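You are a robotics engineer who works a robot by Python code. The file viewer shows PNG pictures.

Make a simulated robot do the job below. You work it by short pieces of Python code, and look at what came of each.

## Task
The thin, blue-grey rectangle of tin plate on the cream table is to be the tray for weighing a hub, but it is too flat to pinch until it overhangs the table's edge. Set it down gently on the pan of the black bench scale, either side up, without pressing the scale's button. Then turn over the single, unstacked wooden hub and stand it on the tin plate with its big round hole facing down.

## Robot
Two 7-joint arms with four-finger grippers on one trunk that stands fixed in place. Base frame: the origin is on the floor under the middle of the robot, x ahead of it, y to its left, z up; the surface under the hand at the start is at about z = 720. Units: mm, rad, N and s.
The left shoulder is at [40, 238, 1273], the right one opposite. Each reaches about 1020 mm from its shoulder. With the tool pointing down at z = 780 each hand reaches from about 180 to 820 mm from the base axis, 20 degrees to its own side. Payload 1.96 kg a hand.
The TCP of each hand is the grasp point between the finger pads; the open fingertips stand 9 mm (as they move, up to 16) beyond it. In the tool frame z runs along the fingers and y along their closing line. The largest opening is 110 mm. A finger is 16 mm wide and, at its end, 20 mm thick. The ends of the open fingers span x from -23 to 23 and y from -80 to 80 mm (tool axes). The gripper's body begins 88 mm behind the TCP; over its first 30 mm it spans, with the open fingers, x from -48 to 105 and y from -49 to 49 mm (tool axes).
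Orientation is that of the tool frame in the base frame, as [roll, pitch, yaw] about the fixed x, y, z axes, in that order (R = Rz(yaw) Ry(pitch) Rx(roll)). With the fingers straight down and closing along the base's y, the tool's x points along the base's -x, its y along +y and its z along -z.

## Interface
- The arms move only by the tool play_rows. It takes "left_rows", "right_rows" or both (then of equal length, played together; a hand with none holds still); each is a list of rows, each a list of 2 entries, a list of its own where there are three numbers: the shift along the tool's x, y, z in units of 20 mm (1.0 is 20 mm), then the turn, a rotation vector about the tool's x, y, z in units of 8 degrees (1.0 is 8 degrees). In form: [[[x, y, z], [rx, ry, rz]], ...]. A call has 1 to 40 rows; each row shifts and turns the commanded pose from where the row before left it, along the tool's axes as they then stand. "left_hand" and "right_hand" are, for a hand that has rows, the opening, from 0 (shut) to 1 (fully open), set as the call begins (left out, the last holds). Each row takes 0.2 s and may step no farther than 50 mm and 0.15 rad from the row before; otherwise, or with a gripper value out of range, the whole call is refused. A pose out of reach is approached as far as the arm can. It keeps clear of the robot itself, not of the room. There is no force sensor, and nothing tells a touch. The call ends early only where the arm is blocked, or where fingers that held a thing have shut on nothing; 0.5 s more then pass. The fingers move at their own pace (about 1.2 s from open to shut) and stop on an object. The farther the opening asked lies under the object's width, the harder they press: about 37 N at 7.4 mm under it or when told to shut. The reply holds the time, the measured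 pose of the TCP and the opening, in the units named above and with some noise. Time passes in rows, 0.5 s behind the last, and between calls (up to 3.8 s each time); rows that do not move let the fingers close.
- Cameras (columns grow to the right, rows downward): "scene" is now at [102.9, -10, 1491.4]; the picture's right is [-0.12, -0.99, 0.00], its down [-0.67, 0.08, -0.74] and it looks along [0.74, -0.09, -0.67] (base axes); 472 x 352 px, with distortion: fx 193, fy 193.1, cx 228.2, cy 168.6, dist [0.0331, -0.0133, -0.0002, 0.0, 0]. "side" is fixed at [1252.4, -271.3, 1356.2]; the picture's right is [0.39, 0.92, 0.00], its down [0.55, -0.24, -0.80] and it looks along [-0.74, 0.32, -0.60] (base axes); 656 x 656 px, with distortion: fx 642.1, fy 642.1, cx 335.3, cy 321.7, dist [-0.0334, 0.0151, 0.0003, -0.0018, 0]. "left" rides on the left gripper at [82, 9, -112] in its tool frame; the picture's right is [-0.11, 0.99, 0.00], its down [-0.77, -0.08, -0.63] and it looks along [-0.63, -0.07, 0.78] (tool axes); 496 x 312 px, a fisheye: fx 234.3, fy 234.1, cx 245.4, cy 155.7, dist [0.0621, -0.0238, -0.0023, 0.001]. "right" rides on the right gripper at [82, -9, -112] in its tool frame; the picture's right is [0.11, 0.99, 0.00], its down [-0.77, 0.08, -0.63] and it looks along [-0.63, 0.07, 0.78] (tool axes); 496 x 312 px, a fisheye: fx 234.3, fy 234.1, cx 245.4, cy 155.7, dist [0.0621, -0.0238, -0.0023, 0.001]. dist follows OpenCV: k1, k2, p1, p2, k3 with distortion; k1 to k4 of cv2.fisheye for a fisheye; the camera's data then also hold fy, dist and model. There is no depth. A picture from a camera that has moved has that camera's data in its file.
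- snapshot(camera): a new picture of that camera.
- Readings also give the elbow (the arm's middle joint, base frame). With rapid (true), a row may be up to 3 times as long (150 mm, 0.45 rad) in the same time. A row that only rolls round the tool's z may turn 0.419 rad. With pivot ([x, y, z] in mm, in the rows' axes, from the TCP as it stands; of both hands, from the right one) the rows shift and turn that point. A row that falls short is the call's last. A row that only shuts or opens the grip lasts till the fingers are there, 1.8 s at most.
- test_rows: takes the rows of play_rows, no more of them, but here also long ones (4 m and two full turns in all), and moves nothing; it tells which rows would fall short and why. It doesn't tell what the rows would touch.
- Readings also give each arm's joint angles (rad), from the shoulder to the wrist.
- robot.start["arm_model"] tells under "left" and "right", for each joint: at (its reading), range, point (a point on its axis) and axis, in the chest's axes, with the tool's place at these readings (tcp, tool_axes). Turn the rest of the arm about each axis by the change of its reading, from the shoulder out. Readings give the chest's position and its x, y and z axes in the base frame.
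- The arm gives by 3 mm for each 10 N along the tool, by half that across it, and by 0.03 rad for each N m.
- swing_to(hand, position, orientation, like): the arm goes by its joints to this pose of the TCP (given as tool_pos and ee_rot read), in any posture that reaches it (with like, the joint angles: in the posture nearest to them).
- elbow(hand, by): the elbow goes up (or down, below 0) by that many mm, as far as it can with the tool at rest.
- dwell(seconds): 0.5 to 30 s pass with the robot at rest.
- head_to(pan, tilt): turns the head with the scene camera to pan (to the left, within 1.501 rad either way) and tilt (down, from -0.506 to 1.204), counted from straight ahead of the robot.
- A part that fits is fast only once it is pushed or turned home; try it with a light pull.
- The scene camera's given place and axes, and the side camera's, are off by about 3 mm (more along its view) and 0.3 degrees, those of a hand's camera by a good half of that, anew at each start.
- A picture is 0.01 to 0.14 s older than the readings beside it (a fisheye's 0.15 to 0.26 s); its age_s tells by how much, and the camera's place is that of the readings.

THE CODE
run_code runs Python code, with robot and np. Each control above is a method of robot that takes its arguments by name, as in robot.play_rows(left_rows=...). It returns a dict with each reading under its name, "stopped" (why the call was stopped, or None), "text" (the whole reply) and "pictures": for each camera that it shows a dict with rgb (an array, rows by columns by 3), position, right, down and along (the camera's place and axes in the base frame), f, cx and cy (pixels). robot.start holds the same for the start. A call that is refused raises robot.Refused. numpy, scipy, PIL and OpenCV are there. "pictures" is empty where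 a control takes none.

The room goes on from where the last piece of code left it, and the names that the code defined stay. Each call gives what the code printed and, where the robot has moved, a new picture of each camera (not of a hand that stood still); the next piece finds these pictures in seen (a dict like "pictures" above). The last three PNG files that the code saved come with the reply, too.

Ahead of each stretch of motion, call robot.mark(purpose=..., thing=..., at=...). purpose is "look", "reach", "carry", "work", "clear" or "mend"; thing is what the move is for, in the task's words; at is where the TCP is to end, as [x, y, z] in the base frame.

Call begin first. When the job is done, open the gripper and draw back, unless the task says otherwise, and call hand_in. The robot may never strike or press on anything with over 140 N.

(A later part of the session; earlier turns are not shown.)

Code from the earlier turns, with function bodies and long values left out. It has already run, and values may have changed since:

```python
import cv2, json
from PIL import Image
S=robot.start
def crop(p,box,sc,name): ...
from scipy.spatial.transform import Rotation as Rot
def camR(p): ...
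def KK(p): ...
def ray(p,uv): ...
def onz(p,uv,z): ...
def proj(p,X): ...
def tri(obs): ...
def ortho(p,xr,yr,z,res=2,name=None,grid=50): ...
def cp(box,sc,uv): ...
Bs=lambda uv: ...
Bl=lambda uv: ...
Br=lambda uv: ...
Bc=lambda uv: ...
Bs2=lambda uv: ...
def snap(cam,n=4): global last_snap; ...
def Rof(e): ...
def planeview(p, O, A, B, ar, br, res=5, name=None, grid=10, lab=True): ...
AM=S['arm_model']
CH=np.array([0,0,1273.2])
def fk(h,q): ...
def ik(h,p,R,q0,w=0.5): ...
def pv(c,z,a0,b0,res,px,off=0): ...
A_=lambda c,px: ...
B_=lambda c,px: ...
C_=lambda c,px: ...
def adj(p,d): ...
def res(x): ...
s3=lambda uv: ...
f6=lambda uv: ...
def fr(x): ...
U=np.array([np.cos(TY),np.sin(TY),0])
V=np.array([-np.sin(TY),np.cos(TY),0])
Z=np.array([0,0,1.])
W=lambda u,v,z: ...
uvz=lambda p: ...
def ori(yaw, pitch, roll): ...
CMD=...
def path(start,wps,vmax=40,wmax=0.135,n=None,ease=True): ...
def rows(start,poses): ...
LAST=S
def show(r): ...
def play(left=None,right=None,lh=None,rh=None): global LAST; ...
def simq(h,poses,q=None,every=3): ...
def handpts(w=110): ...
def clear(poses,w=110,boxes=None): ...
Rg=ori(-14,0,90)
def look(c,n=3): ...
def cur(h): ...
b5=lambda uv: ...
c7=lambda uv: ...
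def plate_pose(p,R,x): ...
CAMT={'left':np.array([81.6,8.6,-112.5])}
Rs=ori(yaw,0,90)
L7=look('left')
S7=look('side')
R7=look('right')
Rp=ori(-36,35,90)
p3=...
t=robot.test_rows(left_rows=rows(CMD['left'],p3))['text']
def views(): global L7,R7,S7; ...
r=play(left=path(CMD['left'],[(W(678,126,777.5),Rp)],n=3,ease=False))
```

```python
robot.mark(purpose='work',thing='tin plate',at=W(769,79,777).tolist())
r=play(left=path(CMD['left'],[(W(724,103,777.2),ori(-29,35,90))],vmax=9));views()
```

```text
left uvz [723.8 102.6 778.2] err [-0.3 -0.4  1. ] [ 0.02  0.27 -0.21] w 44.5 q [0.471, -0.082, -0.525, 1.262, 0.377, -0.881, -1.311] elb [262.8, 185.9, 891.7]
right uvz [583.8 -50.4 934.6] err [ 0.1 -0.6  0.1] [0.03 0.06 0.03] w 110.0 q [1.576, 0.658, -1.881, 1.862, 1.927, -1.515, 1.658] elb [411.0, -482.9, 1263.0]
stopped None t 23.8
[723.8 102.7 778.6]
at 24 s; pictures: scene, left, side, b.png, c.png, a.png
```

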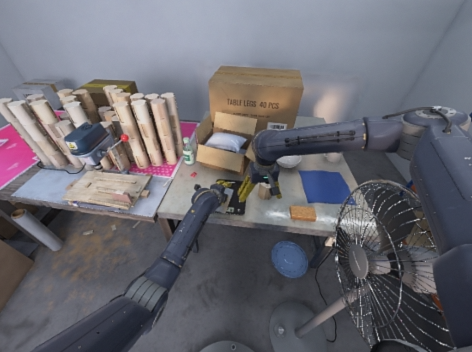

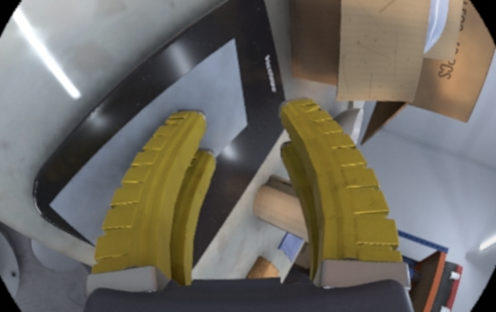

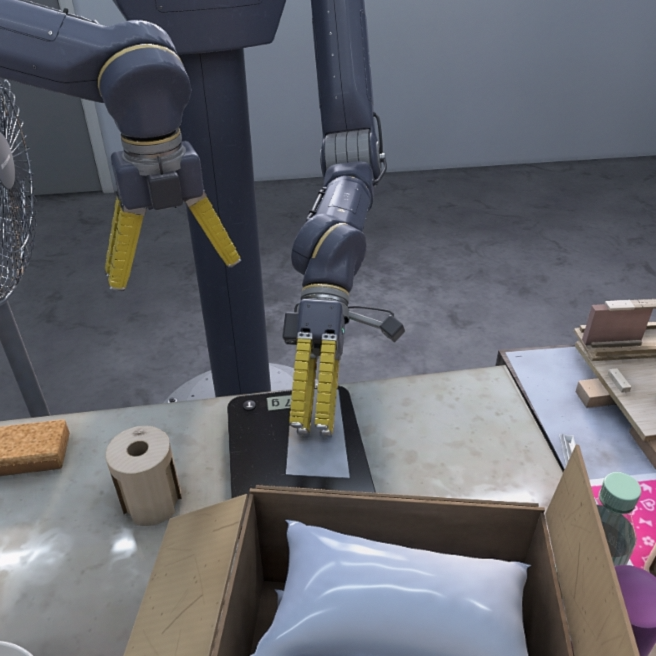

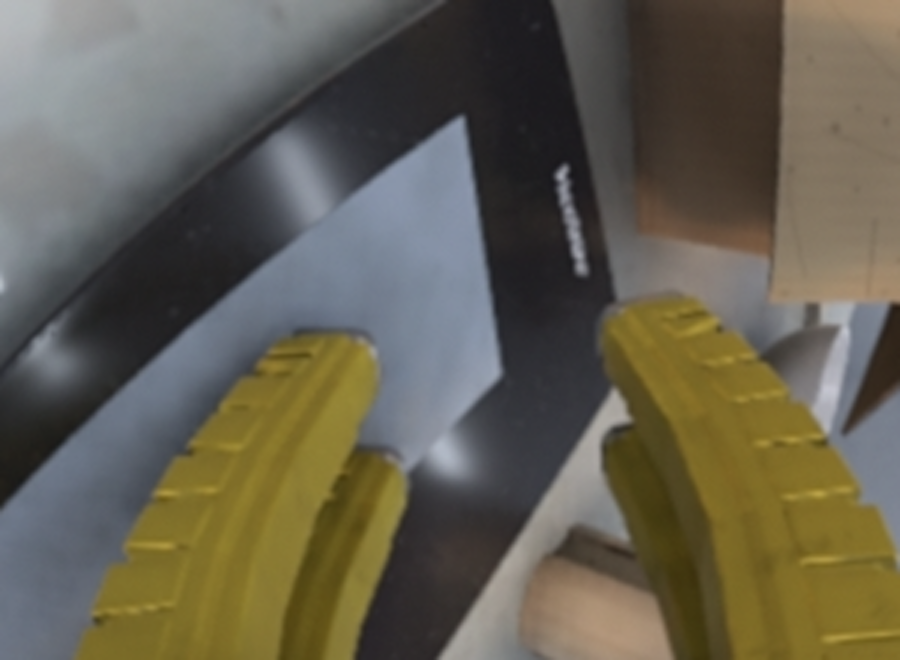

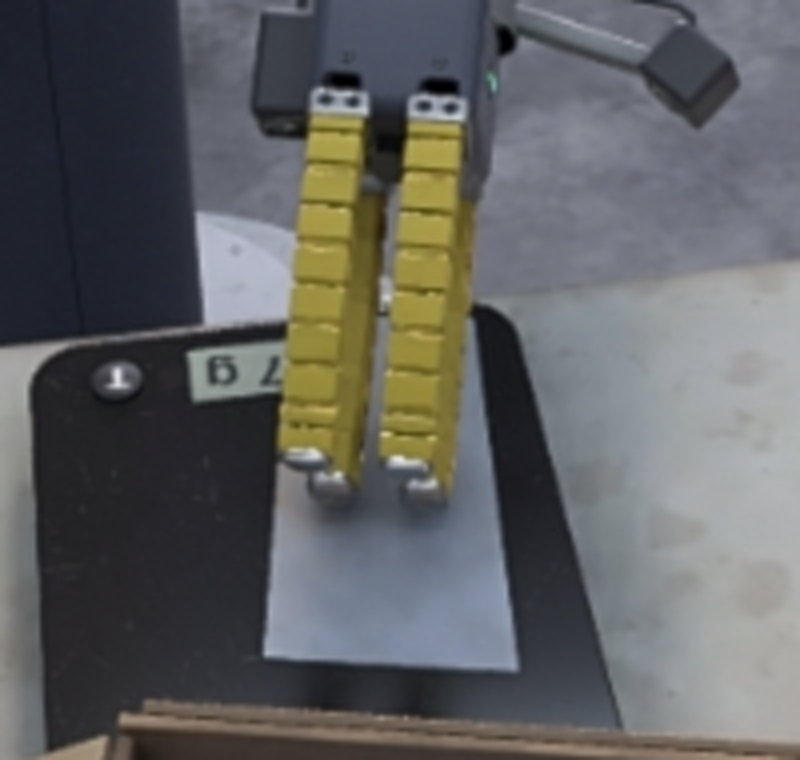

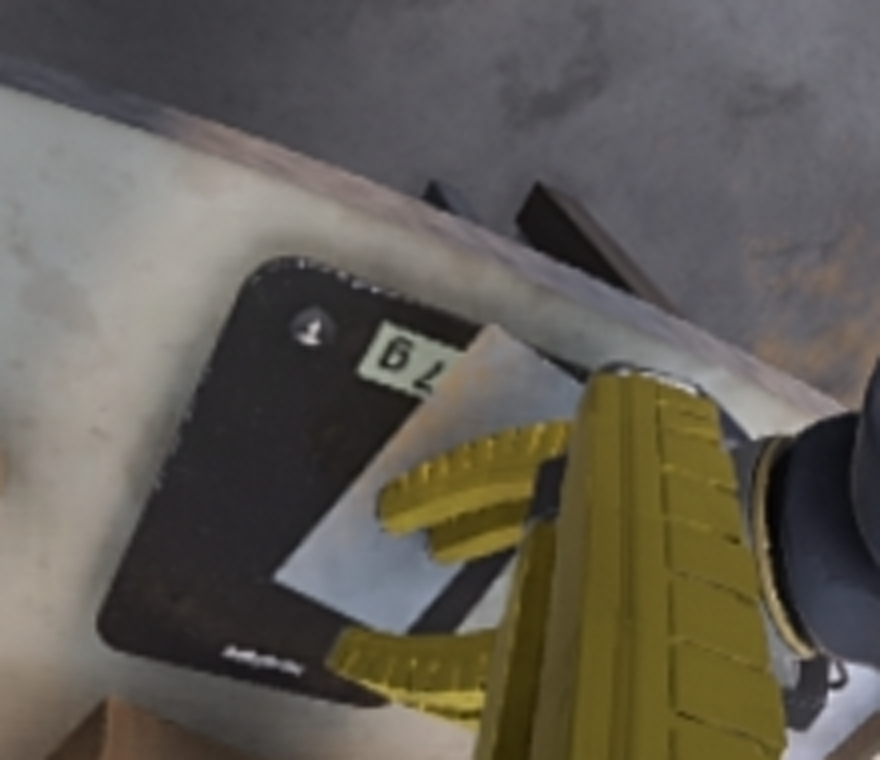

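```python
pth=path(CMD['left'],[(W(767.5,79,777.2),ori(-23,35,90))],vmax=10)
t=robot.test_rows(left_rows=rows(CMD['left'],pth))['text'];print(t)
if 'every row' in t:
    r=play(left=pth);views()
    ims=[planeview(c,(0,0,738.5),-V,-U,(-200,40),(-860,-580),2.4,None,20) for c in(S7,L7,R7)]
    Image.fromarray(np.hstack(ims)).save('b.png')
```

```text
every row is in reach
left uvz [767.1  78.5 779.1] err [-0.5 -0.4  1.9] [ 0.11 -0.03 -0.19] w 44.5 q [0.55, -0.209, -0.469, 1.047, 0.143, -0.787, -1.196] elb [290.5, 131.8, 924.0]
right uvz [583.7 -50.4 934.7] err [ 0.  -0.5  0.2] [0.03 0.06 0.03] w 110.0 q [1.576, 0.658, -1.881, 1.862, 1.927, -1.515, 1.658] elb [411.0, -482.9, 1263.0]
stopped None t 25.5
[768.5  82.  778.5]
at 26 s; pictures: scene, left, side, c.png, a.png, b.png
```

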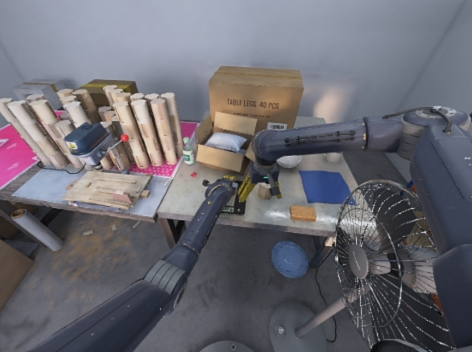

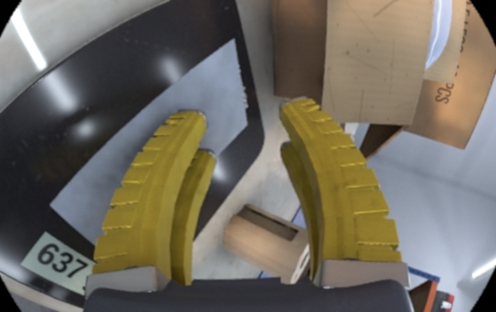

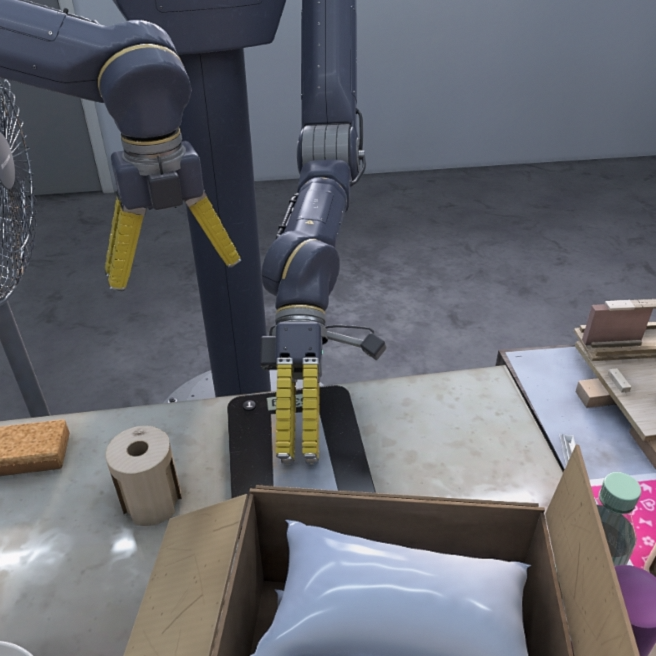

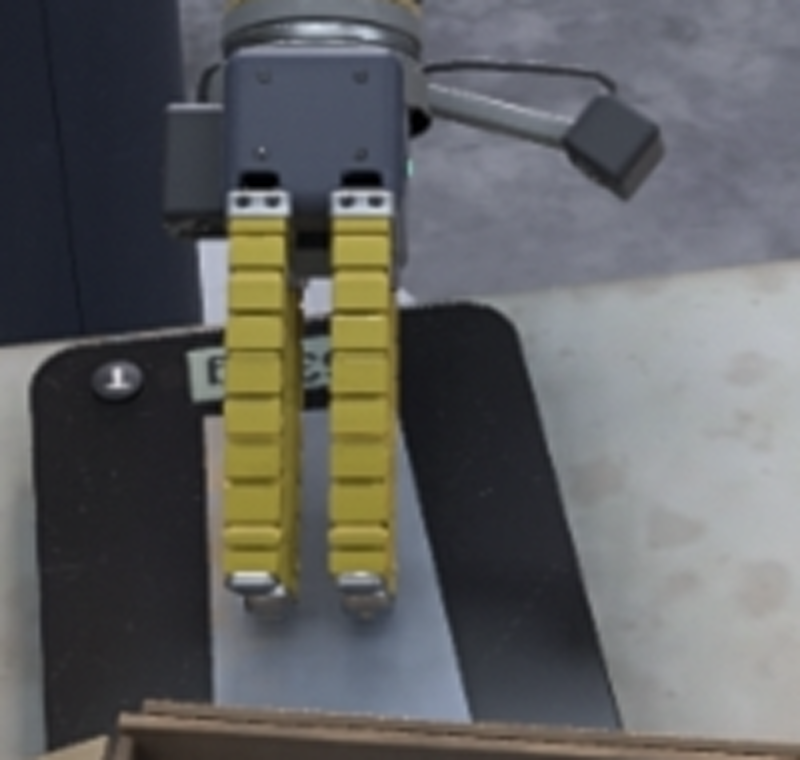

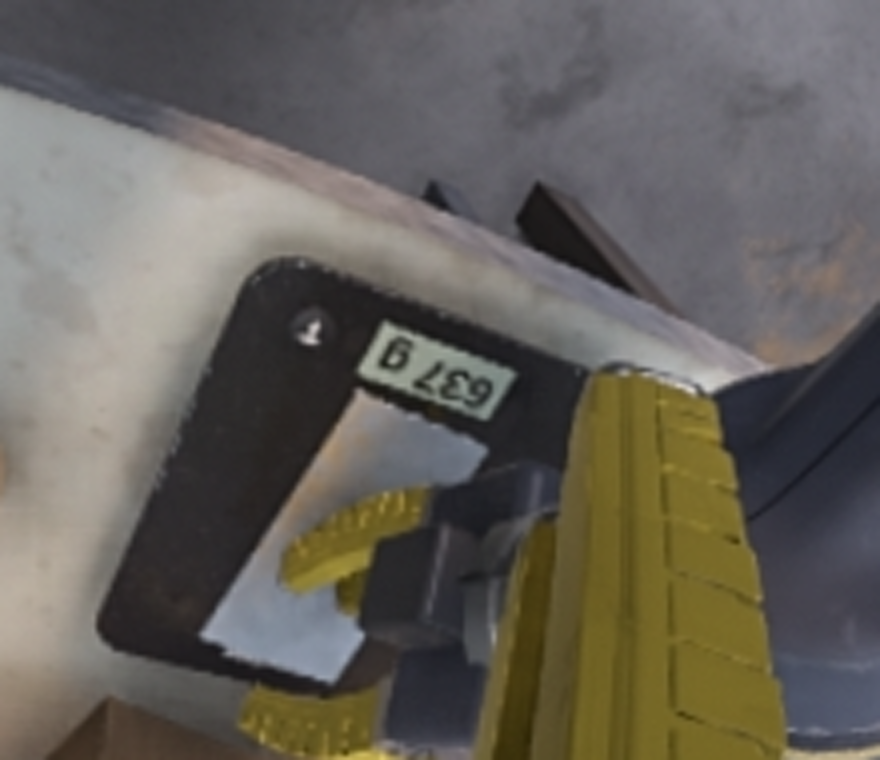

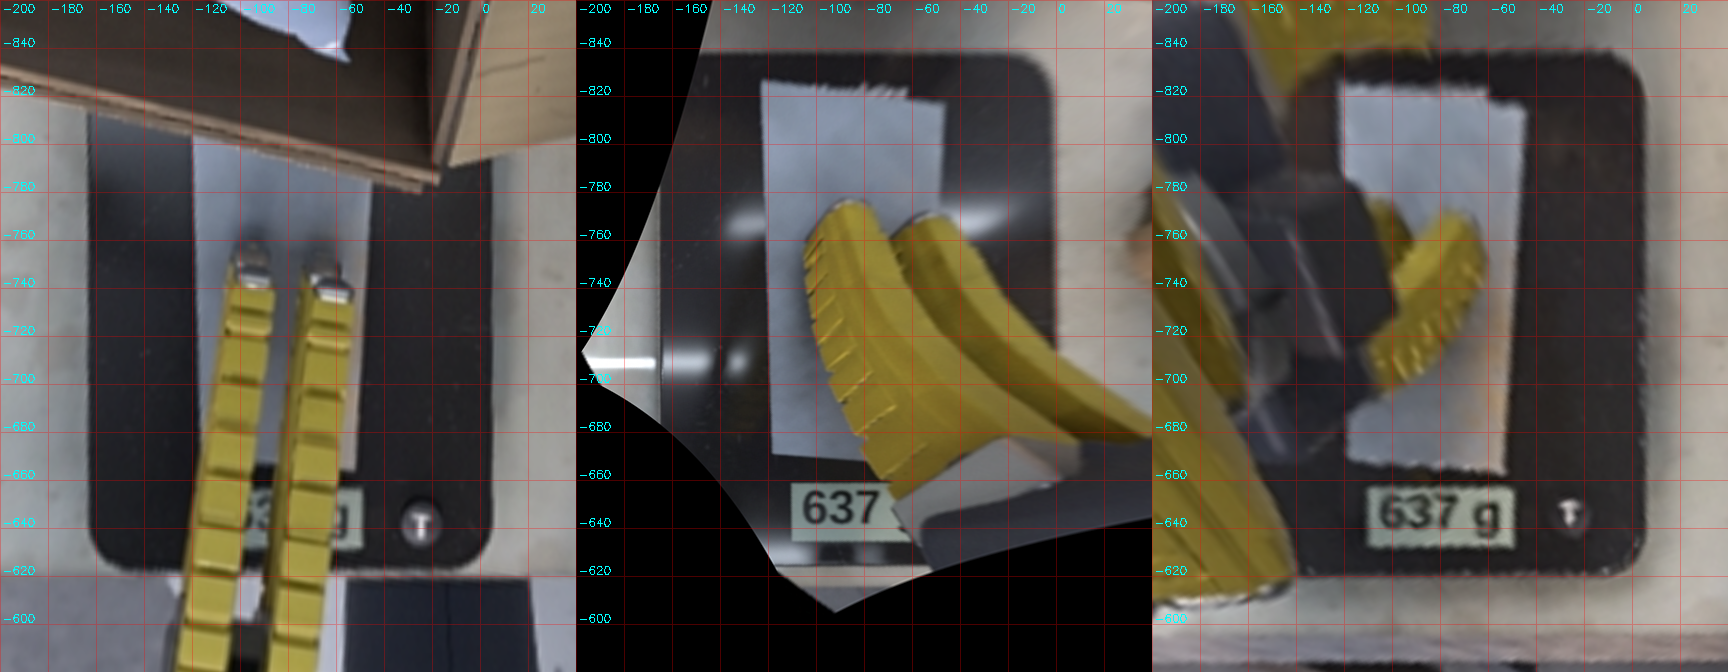

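```python
c=(np.array([667.6,340.0,980.5]),Rof([np.pi,0,np.pi]));HIST=[]
def add(w,q,**k):
    global c
    p=path(c,w,**k);HIST.append((c,p,np.array(q)));c=p[-1]
add([(W(538,410,830),ori(-12,42,55)),(W(542,365,721.5),Rg)],[-0.012,-0.023,0.148,1.36,-1.22,0.518,-0.677])
add([(W(588,362,720.7),Rg)],[0.091,-0.042,0.152,1.237,-1.21,0.52,-0.726],vmax=12)
add([(W(577,360,721.5),Rg),(W(574,348,740),Rg)],[0.035,-0.026,0.087,1.361,-1.239,0.426,-0.611],vmax=7)
add([(W(584,335,768),Rg),(W(592,300,790),Rg)],[0.028,0.014,-0.11,1.51,-1.332,0.162,-0.304],vmax=14)
add([(W(589,179,789),Rs),(W(586,139,776),Rs)],[-0.024,-0.147,-0.284,1.47,-0.194,0.094,-1.571],vmax=25)
add([(W(586,139,739.5),Rs)],[-0.002,-0.143,-0.276,1.34,-0.159,0.223,-1.663],vmax=5.5)
add([(W(556,141,744),ori(-19,2,90)),(W(549,143,772),ori(-24,12,90)),(W(570,141,805),ori(-29,22,90)),(W(650,130,801),ori(-35,33,90)),(W(678,126,785),Rp)],[0.419,0.068,-0.586,1.452,0.59,-0.939,-1.386],vmax=24)
add([(W(724,103,777.2),ori(-29,35,90))],[0.471,-0.082,-0.525,1.262,0.377,-0.881,-1.311],vmax=9)
add([(W(767.5,79,777.2),ori(-23,35,90))],[0.55,-0.209,-0.469,1.047,0.143,-0.787,-1.196],vmax=10)
def fkJ(h,q):
    m=AM[h];R=np.eye(3);t=np.zeros(3);pts=[];ax=[]
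    for i in range(7):
        a=np.array(m['axis'][i]);a=a/np.linalg.norm(a);p=np.array(m['point'][i])
        pts.append(R@p+t+CH);ax.append(R@a)
        Ri=cv2.Rodrigues(a*(q[i]-m['at'][i]))[0]
        t=t+R@(p-Ri@p);R=R@Ri
    P_=R@np.array(m['tcp'])+t+CH;ax=np.array(ax);pts=np.array(pts)
    return P_,R@np.array(m['tool_axes']).T,np.vstack([np.cross(ax,P_-pts).T/1000,ax.T]),pts
def track(h,q,poses,w=np.ones(7),k=0,qr=np.zeros(7)):
    q=np.array(q,float);out=[]
    for p,R in poses:
        for it in range(5):
            a,b,J,_=fkJ(h,q);e=np.r_[(p-a)/1000,Rot.from_matrix(R@b.T).as_rotvec()]
            Ji=(J/w).T@np.linalg.inv((J/w)@J.T+1e-6*np.eye(6));dq=Ji@e
            if it==0: dq=dq+(np.eye(7)-Ji@J)@(k*(qr-q))
            q=q+dq
        out.append(q.copy())
    return np.array(out)
q=np.array(S['left_joint angles'])
for c0,p,qe in HIST:
    qs=track('left',q,p);J=fkJ('left',qe)[2];n=np.linalg.svd(J)[2][-1];n*=np.sign(n[1])
    print(len(p),'pred',qs[-1].round(2),'true',qe.round(2),'null dev',round((qe-qs[-1])@n,3),'n',n.round(2));q=qe
```

```text
20 pred [-0.01 -0.04  0.18  1.36 -1.28  0.54 -0.66] true [-0.01 -0.02  0.15  1.36 -1.22  0.52 -0.68] null dev 0.071 n [-0.04  0.26 -0.4  -0.    0.76 -0.35 -0.27]
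6 pred [ 0.09 -0.05  0.16  1.24 -1.22  0.52 -0.72] true [ 0.09 -0.04  0.15  1.24 -1.21  0.52 -0.73] null dev 0.009 n [-0.04  0.25 -0.42 -0.    0.77 -0.32 -0.26]
7 pred [ 0.03 -0.03  0.09  1.36 -1.24  0.43 -0.61] true [ 0.04 -0.03  0.09  1.36 -1.24  0.43 -0.61] null dev 0.01 n [-0.02  0.25 -0.38 -0.    0.77 -0.34 -0.29]
8 pred [ 0.03  0.04 -0.14  1.52 -1.33  0.13 -0.27] true [ 0.03  0.01 -0.11  1.51 -1.33  0.16 -0.3 ] null dev -0.013 n [ 0.02  0.2  -0.27 -0.    0.79 -0.28 -0.43]
9 pred [-0.05 -0.3  -0.08  1.47 -1.37  0.26 -0.65] true [-0.02 -0.15 -0.28  1.47 -0.19  0.09 -1.57] null dev 1.505 n [ 0.01  0.04 -0.06 -0.    0.73 -0.01 -0.68]
9 pred [-0.01 -0.15 -0.26  1.34 -0.22  0.22 -1.61] true [-0.   -0.14 -0.28  1.34 -0.16  0.22 -1.66] null dev 0.085 n [ 0.03  0.09 -0.14 -0.    0.76 -0.01 -0.63]
12 pred [ 0.43  0.08 -0.61  1.45  0.59 -0.93 -1.36] true [ 0.42  0.07 -0.59  1.45  0.59 -0.94 -1.39] null dev -0.045 n [ 0.23  0.35 -0.61  0.   -0.06  0.21  0.64]
8 pred [ 0.47 -0.08 -0.53  1.26  0.37 -0.87 -1.3 ] true [ 0.47 -0.08 -0.52  1.26  0.38 -0.88 -1.31] null dev -0.013 n [ 0.19  0.33 -0.62  0.    0.02  0.08  0.68]
7 pred [ 0.55 -0.21 -0.46  1.04  0.14 -0.78 -1.2 ] true [ 0.55 -0.21 -0.47  1.05  0.14 -0.79 -1.2 ] null dev 0.009 n [ 0.15  0.29 -0.64  0.    0.11 -0.03  0.68]
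at 26 s; pictures: none, as the robot has not moved
```

```python
FC=np.array([259.3,-402.3,989]);FN=np.array([np.cos(1.329),np.sin(1.329),0])
def fand(q):
    P_,R,J,pts=fkJ('right',q);t=np.linspace(0,1,25)[:,None]
    e0=pts[1]+(pts[2]-pts[1])/np.linalg.norm(pts[2]-pts[1])*443
    X=np.vstack([pts[1]+(e0-pts[1])*t,pts[3]+(pts[4]-pts[3])*t,pts[4]+(pts[5]-pts[4])*t,pts[5]+(P_-pts[5])*t])-FC
    a=X@FN;rad=np.linalg.norm(X-a[:,None]*FN,axis=1)
    return np.hypot(np.maximum(rad-208,0),np.maximum(np.maximum(a-40,-80-a),0)).min()
qr0=np.array(LAST['right_joint angles']);print('start',fand(qr0))
HUB=np.array([724,-282.2,814.8])
for yaw in(-90,-60,-30,0,30,60,90):
    Rh=ori(yaw,90,0)
    a=path(CMD['right'],[(HUB+[-15,8,70],Rh),(HUB+[0,0,25],Rh),(HUB+[0,0,-15],Rh)])
    qs=track('right',qr0,a);print(yaw,len(a),[int(fand(q)) for q in qs],qs[-1].round(2),uvz(fk('right',qs[-1])[2][3]))
def unwrap(p,c,ax=Z,e1=np.array([1.,0,0]),h=(-100,5),rad=35):
    th=np.radians(np.arange(0,360,1/3));hh=np.arange(h[1],h[0],-1/2.5);T,Hh=np.meshgrid(th,hh);e2=np.cross(ax,e1)
    N=np.cos(T).ravel()[:,None]*e1+np.sin(T).ravel()[:,None]*e2;X=c+rad*N+Hh.ravel()[:,None]*ax
    uv=proj(p,X).astype(np.float32);im=cv2.remap(p['rgb'],uv[:,0].reshape(T.shape),uv[:,1].reshape(T.shape),cv2.INTER_CUBIC)
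    im[(((p['position']-X)*N).sum(1)<0).reshape(T.shape)]=0
    for a in range(0,360,30): cv2.line(im,(a*3,0),(a*3,12),(255,0,0));cv2.putText(im,str(a),(a*3+2,12),0,0.4,(0,255,255))
    return im
Image.fromarray(np.vstack([unwrap(c,HUB) for c in(S7,R7,L7)])).save('a.png')
```

```text
start 77.44699058271902
-90 17 [78, 79, 81, 82, 84, 85, 86, 87, 87, 88, 87, 84, 77, 63, 46, 34, 29] [ 1.38  0.45 -1.96  0.97  2.06 -1.28  2.44] [ 526.  -286.5 1184.1]
-60 13 [77, 78, 79, 80, 81, 80, 79, 76, 69, 55, 38, 27, 21] [ 1.36  0.46 -1.89  0.97  2.02 -1.32  1.94] [ 523.5 -290.3 1175.5]
-30 9 [77, 77, 75, 70, 62, 49, 31, 19, 13] [ 1.33  0.47 -1.82  0.97  1.98 -1.36  1.43] [ 520.9 -293.4 1166.9]
0 9 [76, 74, 70, 63, 53, 40, 23, 11, 6] [ 1.3   0.48 -1.75  0.97  1.94 -1.4   0.92] [ 518.2 -296.  1158.2]
30 9 [75, 72, 65, 56, 45, 32, 15, 3, 0] [ 1.27  0.48 -1.68  0.97  1.9  -1.44  0.41] [ 515.4 -298.  1149.5]
60 13 [76, 74, 70, 66, 62, 57, 52, 45, 34, 22, 6, 0, 0] [ 1.24  0.48 -1.61  0.97  1.87 -1.48 -0.1 ] [ 512.5 -299.3 1141. ]
90 17 [76, 74, 71, 68, 65, 62, 58, 54, 50, 46, 41, 34, 25, 13, 0, 0, 0] [ 1.22  0.48 -1.55  0.97  1.83 -1.52 -0.62] [ 509.7 -300.1 1132.7]
at 26 s; pictures: a.png
```

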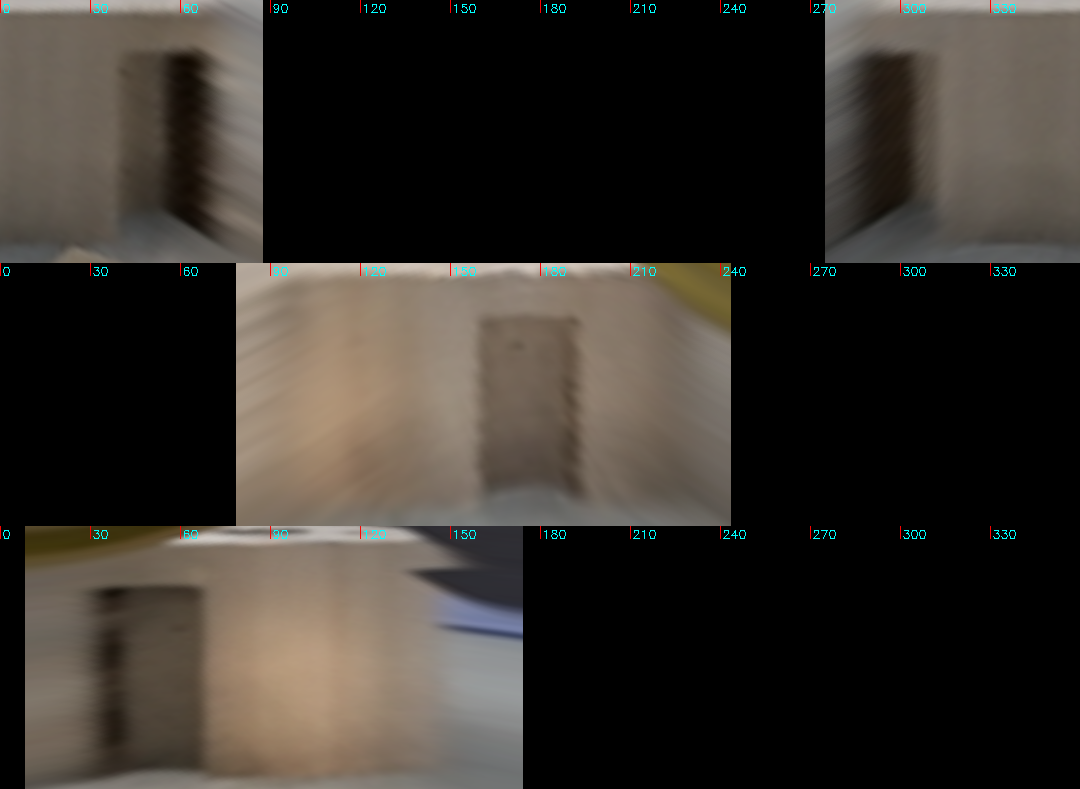

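```python
def elb(h,q,by):
    q=np.array(q,float);p,R,J,pts=fkJ(h,q);z0=pts[3][2]
    for i in range(600):
        _,_,J,pts=fkJ(h,q)
        if (pts[3][2]-z0-by)*np.sign(by)>=0: break
        n=np.linalg.svd(J)[2][-1]
        if (fkJ(h,q+1e-3*n)[3][3][2]-pts[3][2])*by<0: n=-n
        q=track(h,q+0.01*n,[(p,R)])[-1]
    return q
Rh=ori(-33.5,90,0)
a=path(CMD['right'],[(HUB+[-25,14,70],ori(-30,90,0)),(HUB+[0,0,25],Rh),(HUB+[0,0,-18],Rh)])
for by in(60,90,120,150):
    q1=elb('right',qr0,by);qs=track('right',q1,a);print(by,q1.round(2),uvz(fk('right',q1)[2][3]),[int(fand(q)) for q in qs],qs[-1].round(2),uvz(fk('right',qs[-1])[2][3]))
    for (yw,pt,rl,pos) in((56.5,0,90,(700,120,1000)),(56.5,0,90,(700,150,1080)),(76,20,90,(680,150,1000)),(76,40,90,(680,120,950)),(76,20,120,(680,150,1000)),(76,0,120,(680,200,1000))):
        b=path(a[-1],[(HUB+[-5,5,60],Rh),(W(*pos),ori(yw,pt,rl))]);qb=track('right',qs[-1],b)
        print('    ',yw,pt,rl,pos,len(b),int(min(fand(q) for q in qb)),int(fand(qb[-1])),qb[-1].round(2),uvz(fk('right',qb[-1])[2][3]),np.abs(np.diff(qb,axis=0)).max().round(2))
```

```text
60 [ 1.75  0.59 -2.15  1.86  1.94 -1.26  1.57] [ 518.7 -346.9 1325. ] [112, 111, 107, 101, 91, 77, 59, 48, 42] [ 1.43  0.43 -2.1   0.96  2.15 -1.2   1.41] [ 530.  -276.7 1197.9]
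     56.5 0 90 (700, 120, 1000) 17 0 0 [ 0.69  0.54 -0.86  1.57  2.14 -0.35  0.47] [ 403.3 -359.9  984.2] 0.28
     56.5 0 90 (700, 150, 1080) 17 0 0 [ 1.1   0.65 -1.36  1.66  1.12  0.06  1.61] [ 478.8 -376.5 1110.3] 0.22
     76 20 90 (680, 150, 1000) 15 0 0 [ 1.12  0.59 -1.33  1.45  2.37 -0.65  0.63] [ 489.2 -350.  1112.2] 0.15
     76 40 90 (680, 120, 950) 12 15 15 [ 1.33  0.59 -1.64  1.46  2.16 -0.7   0.97] [ 511.6 -344.9 1177.6] 0.12
     76 20 120 (680, 150, 1000) 14 0 0 [ 1.18  0.6  -1.43  1.45  2.48 -0.59  1.06] [ 495.7 -351.4 1130.4] 0.1
     76 0 120 (680, 200, 1000) 17 0 0 [ 0.9   0.42 -1.08  1.28  2.74 -0.71  0.66] [ 459.4 -292.2 1028.3] 0.12
90 [ 1.84  0.54 -2.28  1.86  1.96 -1.13  1.52] [ 519.  -328.1 1355.6] [127, 126, 121, 114, 104, 90, 72, 61, 56] [ 1.47  0.4  -2.23  0.96  2.24 -1.12  1.37] [ 533.4 -266.3 1212.3]
     56.5 0 90 (700, 120, 1000) 17 0 0 [ 0.69  0.55 -0.87  1.57  2.15 -0.34  0.46] [ 404.1 -360.7  985.6] 0.3
     56.5 0 90 (700, 150, 1080) 17 43 43 [ 1.43  0.64 -1.88  1.66  1.53  0.45  1.24] [ 511.8 -363.8 1210.7] 0.23
     76 20 90 (680, 150, 1000) 15 0 0 [ 1.16  0.6  -1.4   1.45  2.45 -0.61  0.57] [ 493.8 -351.2 1124.8] 0.15
     76 40 90 (680, 120, 950) 12 30 30 [ 1.38  0.59 -1.73  1.46  2.23 -0.64  0.9 ] [ 516.2 -341.9 1195.7] 0.12
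     76 20 120 (680, 150, 1000) 14 0 0 [ 1.22  0.6  -1.51  1.45  2.58 -0.56  0.98] [ 500.5 -351.5 1144.6] 0.11
     76 0 120 (680, 200, 1000) 17 0 0 [ 0.93  0.44 -1.15  1.28  2.83 -0.69  0.6 ] [ 465.3 -295.7 1038.4] 0.13
120 [ 1.91  0.47 -2.41  1.86  1.99 -0.99  1.46] [ 517.3 -304.  1385.9] [142, 139, 134, 127, 116, 102, 85, 74, 69] [ 1.51  0.37 -2.35  0.96  2.34 -1.06  1.31] [ 536.  -254.6 1225.2]
     56.5 0 90 (700, 120, 1000) 17 0 0 [ 0.7   0.55 -0.88  1.57  2.17 -0.33  0.44] [ 405.4 -361.8  987.5] 0.31
     56.5 0 90 (700, 150, 1080) 17 0 0 [ 1.23  0.66 -1.56  1.66  1.45  0.21  1.3 ] [ 493.  -376.6 1149.2] 0.18
     76 20 90 (680, 150, 1000) 15 0 0 [ 1.2   0.6  -1.47  1.45  2.52 -0.58  0.51] [ 497.7 -351.6 1136.1] 0.15
     76 40 90 (680, 120, 950) 12 43 43 [ 1.43  0.58 -1.82  1.46  2.32 -0.59  0.83] [ 520.  -337.9 1211.9] 0.12
     76 20 120 (680, 150, 1000) 14 0 0 [ 1.26  0.6  -1.58  1.45  2.68 -0.53  0.9 ] [ 504.5 -350.8 1157.3] 0.12
     76 0 120 (680, 200, 1000) 17 0 0 [ 0.96  0.45 -1.21  1.28  2.92 -0.67  0.53] [ 470.7 -298.4 1048. ] 0.13
150 [ 1.98  0.39 -2.55  1.86  2.04 -0.84  1.38] [ 513.3 -273.6 1415.3] [155, 152, 147, 139, 128, 114, 97, 87, 81] [ 1.55  0.33 -2.47  0.96  2.45 -0.99  1.25] [ 537.9 -241.5 1236.7]
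     56.5 0 90 (700, 120, 1000) 17 0 0 [ 0.71  0.56 -0.9   1.57  2.2  -0.32  0.41] [ 407.8 -363.9  991.2] 0.31
     56.5 0 90 (700, 150, 1080) 17 0 0 [ 0.98  0.62 -1.17  1.66  1.84 -0.1   0.88] [ 463.1 -370.1 1072.8] 0.25
     76 20 90 (680, 150, 1000) 15 0 0 [ 1.23  0.6  -1.53  1.45  2.6  -0.55  0.44] [ 501.3 -351.4 1147. ] 0.15
     76 40 90 (680, 120, 950) 12 54 54 [ 1.48  0.57 -1.9   1.46  2.41 -0.54  0.75] [ 523.1 -333.2 1226.7] 0.11
     76 20 120 (680, 150, 1000) 14 9 9 [ 1.3   0.6  -1.65  1.45  2.78 -0.5   0.81] [ 508.2 -349.4 1169.3] 0.13
     76 0 120 (680, 200, 1000) 17 0 0 [ 1.    0.46 -1.27  1.28  3.01 -0.66  0.46] [ 476.  -300.5 1057.8] 0.14
at 26 s; pictures: none, as the robot has not moved
```

```python
pth=path(CMD['left'],[(W(767,79.5,789),ori(-23,35,90)),(W(752,90,825),ori(-30,29,85))],vmax=18)
t=robot.test_rows(left_rows=rows(CMD['left'],pth))['text'];print(t,[uvz(p) for p,_ in pth])
if 'every row' in t:
    robot.mark(purpose='clear',thing='tin plate',at=pth[-1][0].tolist())
    r=play(left=pth)
    robot.mark(purpose='reach',thing='wooden hub',at=(HUB+[0,0,-18]).tolist())
    LAST=robot.elbow(hand='right',by=150);show(LAST);print(LAST['text'])
    print(fand(np.array(LAST['right_joint angles'])))
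```

```text
every row is in reach [array([767.4,  79.1, 783.1]), array([766.3,  80.1, 794.7]), array([760.8,  84. , 811. ]), array([755.2,  87.8, 820.6]), array([752.,  90., 825.])]
left uvz [751.8  90.9 824.6] err [ 0.   0.9 -0.4] [-0.05 -0.01 -0.15] w 44.5 q [0.504, -0.115, -0.49, 1.257, 0.372, -0.805, -1.295] elb [276.9, 171.4, 903.8]
right uvz [583.8 -50.4 934.5] err [ 0.1 -0.6  0. ] [0.03 0.06 0.03] w 110.0 q [1.576, 0.658, -1.881, 1.862, 1.927, -1.515, 1.658] elb [411.0, -482.9, 1263.0]
stopped None t 27.0
left uvz [752.1  90.6 824.7] err [ 0.2  0.6 -0.3] [-0.05 -0.01 -0.15] w 44.5 q [0.506, -0.115, -0.492, 1.257, 0.374, -0.803, -1.297] elb [277.8, 171.3, 905.6]
right uvz [584.  -50.6 934.5] err [ 0.2 -0.8  0. ] [0.09 0.06 0.03] w 110.0 q [1.97, 0.407, -2.52, 1.862, 2.026, -0.867, 1.4] elb [434.2, -395.6, 1408.1]
stopped None t 28.6
clock: 28.6
left_tool_pos: [751.8, -92.7, 824.7]
left_ee_rot: [2.078, 0.077, 1.087]
left_width: 44.5
left_joint angles: [0.506, -0.115, -0.492, 1.257, 0.374, -0.803, -1.297]
left_elbow: [277.8, 171.3, 905.6]
right_tool_pos: [554.7, -189.4, 934.5]
right_ee_rot: [3.14, -0.001, -3.141]
right_width: 110.0
right_joint angles: [1.97, 0.407, -2.52, 1.862, 2.026, -0.867, 1.4]
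right_elbow: [434.2, -395.6, 1408.1]
chest position: [-0.2, -1.3, 1273.2]
chest axes: [[1.0, -0.0002, 0.0], [0.0002, 1.0, 0.0001], [0.0, -0.0001, 1.0]]
head pan, tilt: [-0.12, 0.737]
153.91418904190596
at 29 s; pictures: scene, left, side
```

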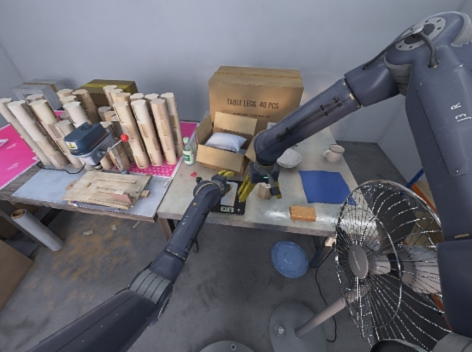

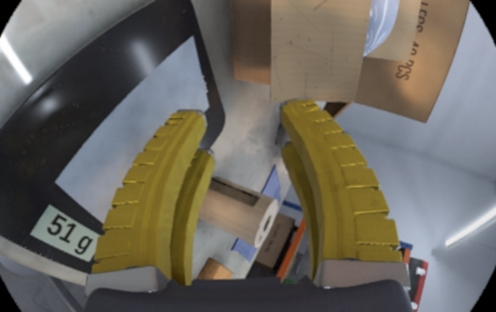

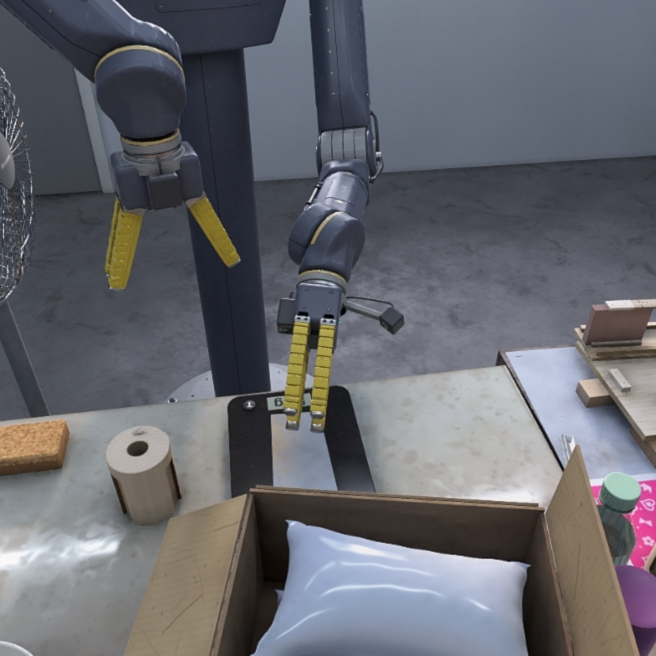

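```python
C1=look('scene',3);S8=look('side',2);L8=look('left',3)
def overlay(p,curves,box,sc,name):
    x0,y0,x1,y1=box;im=cv2.resize(np.ascontiguousarray(p['rgb'][y0:y1,x0:x1]),None,fx=sc,fy=sc,interpolation=cv2.INTER_CUBIC)
    for cv_ in curves:
        uv=(proj(p,cv_)-(x0,y0)+.5)*sc-.5
        for q in uv:
            if np.all(np.abs(q)<5000): cv2.circle(im,tuple(int(round(a)) for a in q),1,(255,0,0),-1)
    Image.fromarray(im).save(name)
def circ(c,n,r,k=72):
    a=np.cross(n,[0.3,0.2,0.9]);a/=np.linalg.norm(a);b=np.cross(n,a);t=np.linspace(0,2*np.pi,k)[:,None];return c+r*(np.cos(t)*a+np.sin(t)*b)
overlay(C1,[circ(FC,FN,206),circ(FC+36*FN,FN,131)],(280,0,472,352),3,'a.png');overlay(S8,[circ(FC,FN,206),circ(FC+36*FN,FN,131)],(0,0,140,330),3,'b.png')
planeview(L8,(0,0,738.5),-V,-U,(-200,40),(-860,-580),3,'c.png',20)
qr0=np.array(LAST['right_joint angles']);ql0=np.array(LAST['left_joint angles'])
Rh=ori(-33.5,90,0);Rh2=ori(-22,90,0);RL=ori(-52,0,0)
HP=W(700,130,0);zl=885;PR=HP+Z*(zl+46);PL=HP+Z*zl+10*RL[:,2]
la=path(CMD['left'],[(PL,RL)]);n=len(la)
ra=path(CMD['right'],[(HUB+[-35,19,80],ori(-27,90,0)),(HUB+[0,0,35],Rh)],n=n)
rb=path(ra[-1],[(HUB+[0,0,-18],Rh)],vmax=15)
rc=path(rb[-1],[(HUB+[0,0,15],Rh),(W(768,-40,905),Rh),(PR+75*RL[:,2],Rh2)],vmax=35)
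rd=path(rc[-1],[(PR,Rh2)],vmax=25)
re=path(rd[-1],[(PR+60*Z,Rh2)],n=2)
allr=ra+rb+rc+rd+re;alll=la+[la[-1]]*(len(allr)-n)
print(n,len(rb),len(rc),len(rd));qs=track('right',qr0,allr);print([int(fand(q)) for q in qs]);print(qs[:,2].round(2));print(qs[-3].round(2))
print(track('left',ql0,la)[-1].round(2),clear(la),clear(allr))
print(robot.test_rows(left_rows=rows(CMD['left'],alll),right_rows=rows(CMD['right'],allr))['text'])
```

```text
14 6 10 6
[153, 152, 150, 147, 144, 141, 137, 133, 128, 122, 115, 108, 102, 100, 98, 95, 89, 84, 81, 79, 83, 92, 104, 115, 123, 129, 134, 138, 141, 142, 143, 145, 149, 152, 154, 155, 160, 164]
[-2.52 -2.52 -2.52 -2.52 -2.52 -2.51 -2.51 -2.5  -2.5  -2.49 -2.48 -2.47
 -2.46 -2.46 -2.46 -2.46 -2.45 -2.45 -2.45 -2.44 -2.45 -2.45 -2.46 -2.46
 -2.45 -2.44 -2.41 -2.39 -2.37 -2.36 -2.37 -2.37 -2.38 -2.39 -2.39 -2.39
 -2.38 -2.37]
[ 1.76  0.04 -2.39  1.09  2.52 -1.16  1.48]
[ 0.4  -0.03 -0.27  1.29  1.7  -0.75 -1.19] {'table': (30.6, 0, [23, -77, 12]), 'scale': (12.3, 0, [23, -77, 12]), 'box': (44.2, 0, [23, 77, 12])} {'table': (64.1, 19, [-23, -77, 12]), 'scale': (49.9, 19, [23, 77, 12]), 'box': (18.9, 19, [-48, 49, -88]), 'cork': (54.9, 19, [23, -77, 12])}
every row is in reach
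at 29 s; pictures: scene, side, a.png, b.png, c.png
```

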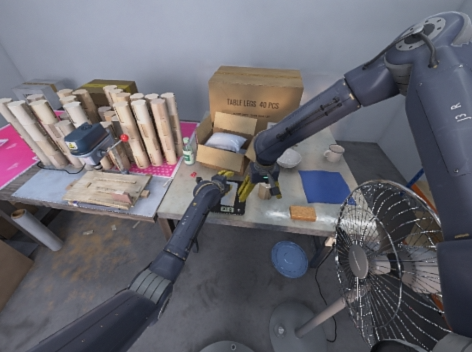

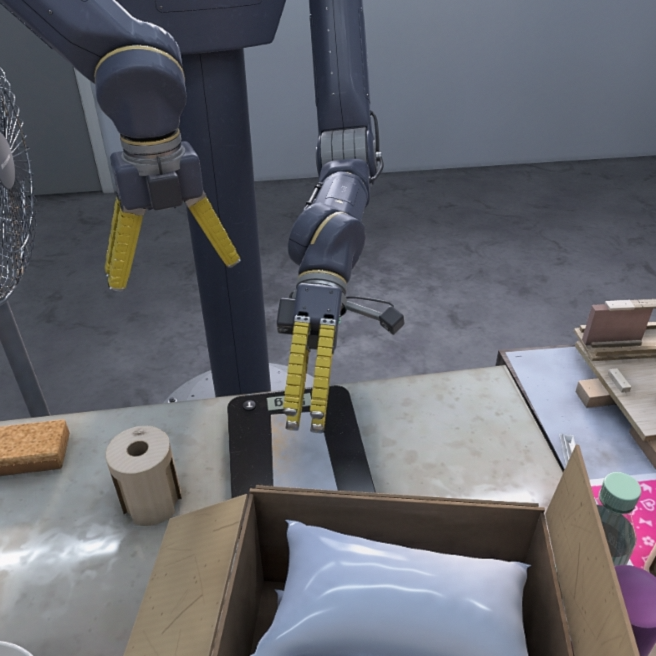

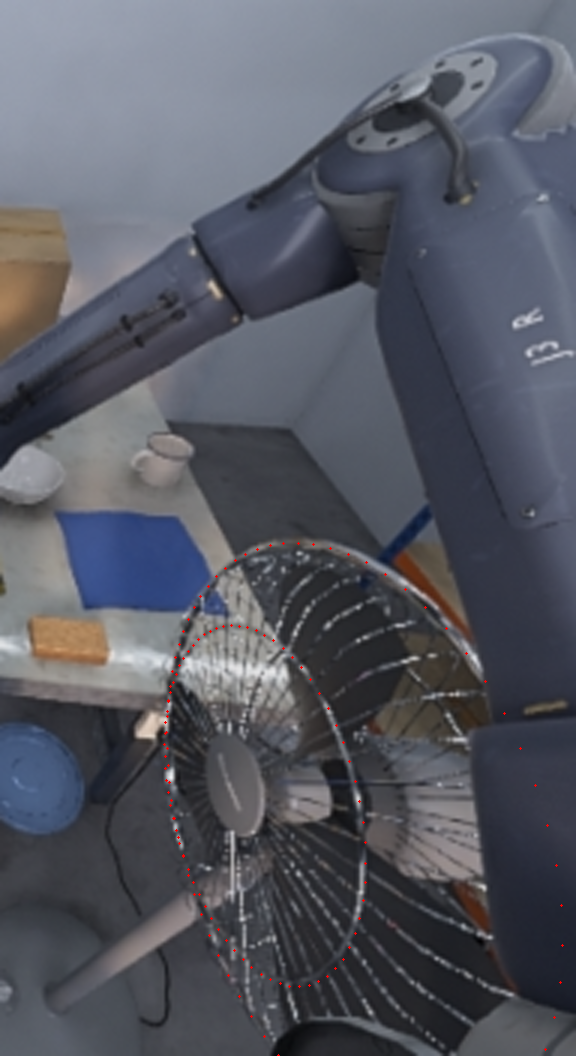

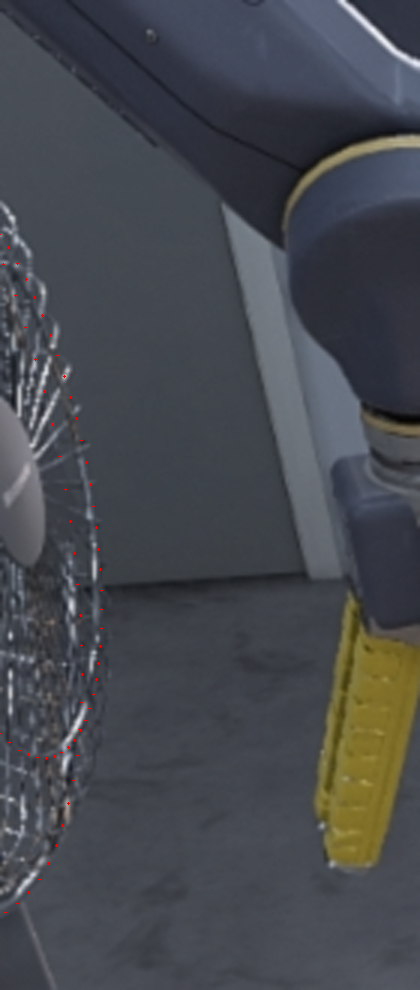

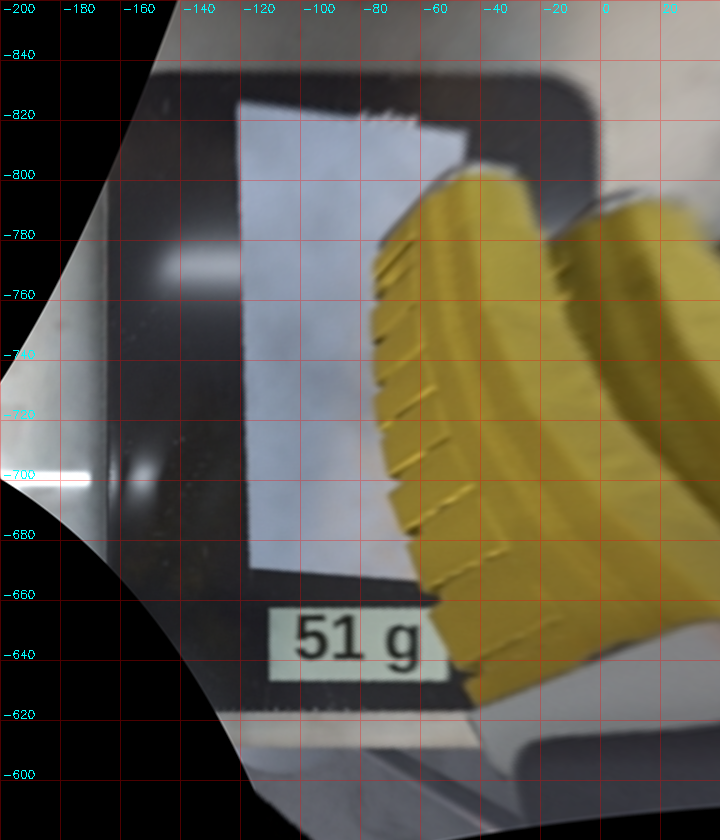

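```python
from scipy.spatial.distance import cdist
hp=handpts(110)
dm=[int(cdist(hp@a[1].T+a[0],hp@b[1].T+b[0]).min()) for a,b in zip(la,ra)];print(dm)
if min(dm)>30:
    robot.mark(purpose='reach',thing='wooden hub',at=(HUB+[0,0,-18]).tolist())
    r=play(left=la,right=ra,lh=1.0)
    print('fan',fand(np.array(LAST['right_joint angles'])))
    R9=look('right');L9=look('left');S9=look('side',2)
    cs=[circ(HUB,Z,35),circ(HUB,Z,11.5,24),circ(HUB-95*Z,Z,35)]
    overlay(R9,cs,(120,0,380,220),4,'a.png');overlay(L9,cs,(120,0,380,220),4,'b.png');overlay(S9,cs,(50,330,260,540),4,'c.png')
```

```text
[60, 67, 75, 79, 87, 92, 91, 76, 70, 78, 96, 113, 106, 104]
left uvz [707.8 124.4 884.5] err [ 0.1  0.5 -0.5] [ 0.09  0.04 -0.02] w 110.1 q [0.401, -0.03, -0.262, 1.288, 1.691, -0.761, -1.183] elb [242.9, 215.5, 880.0]
right uvz [ 772.5 -100.1  849. ] err [ 1.8 -0.5 -0.8] [-0.11  0.21  0.01] w 110.0 q [1.525, 0.459, -2.122, 1.054, 2.185, -1.251, 1.468] elb [447.6, -408.8, 1237.2]
stopped None t 31.8
fan 65.90113688978023
at 32 s; pictures: scene, right, left, side, a.png, b.png, c.png
```

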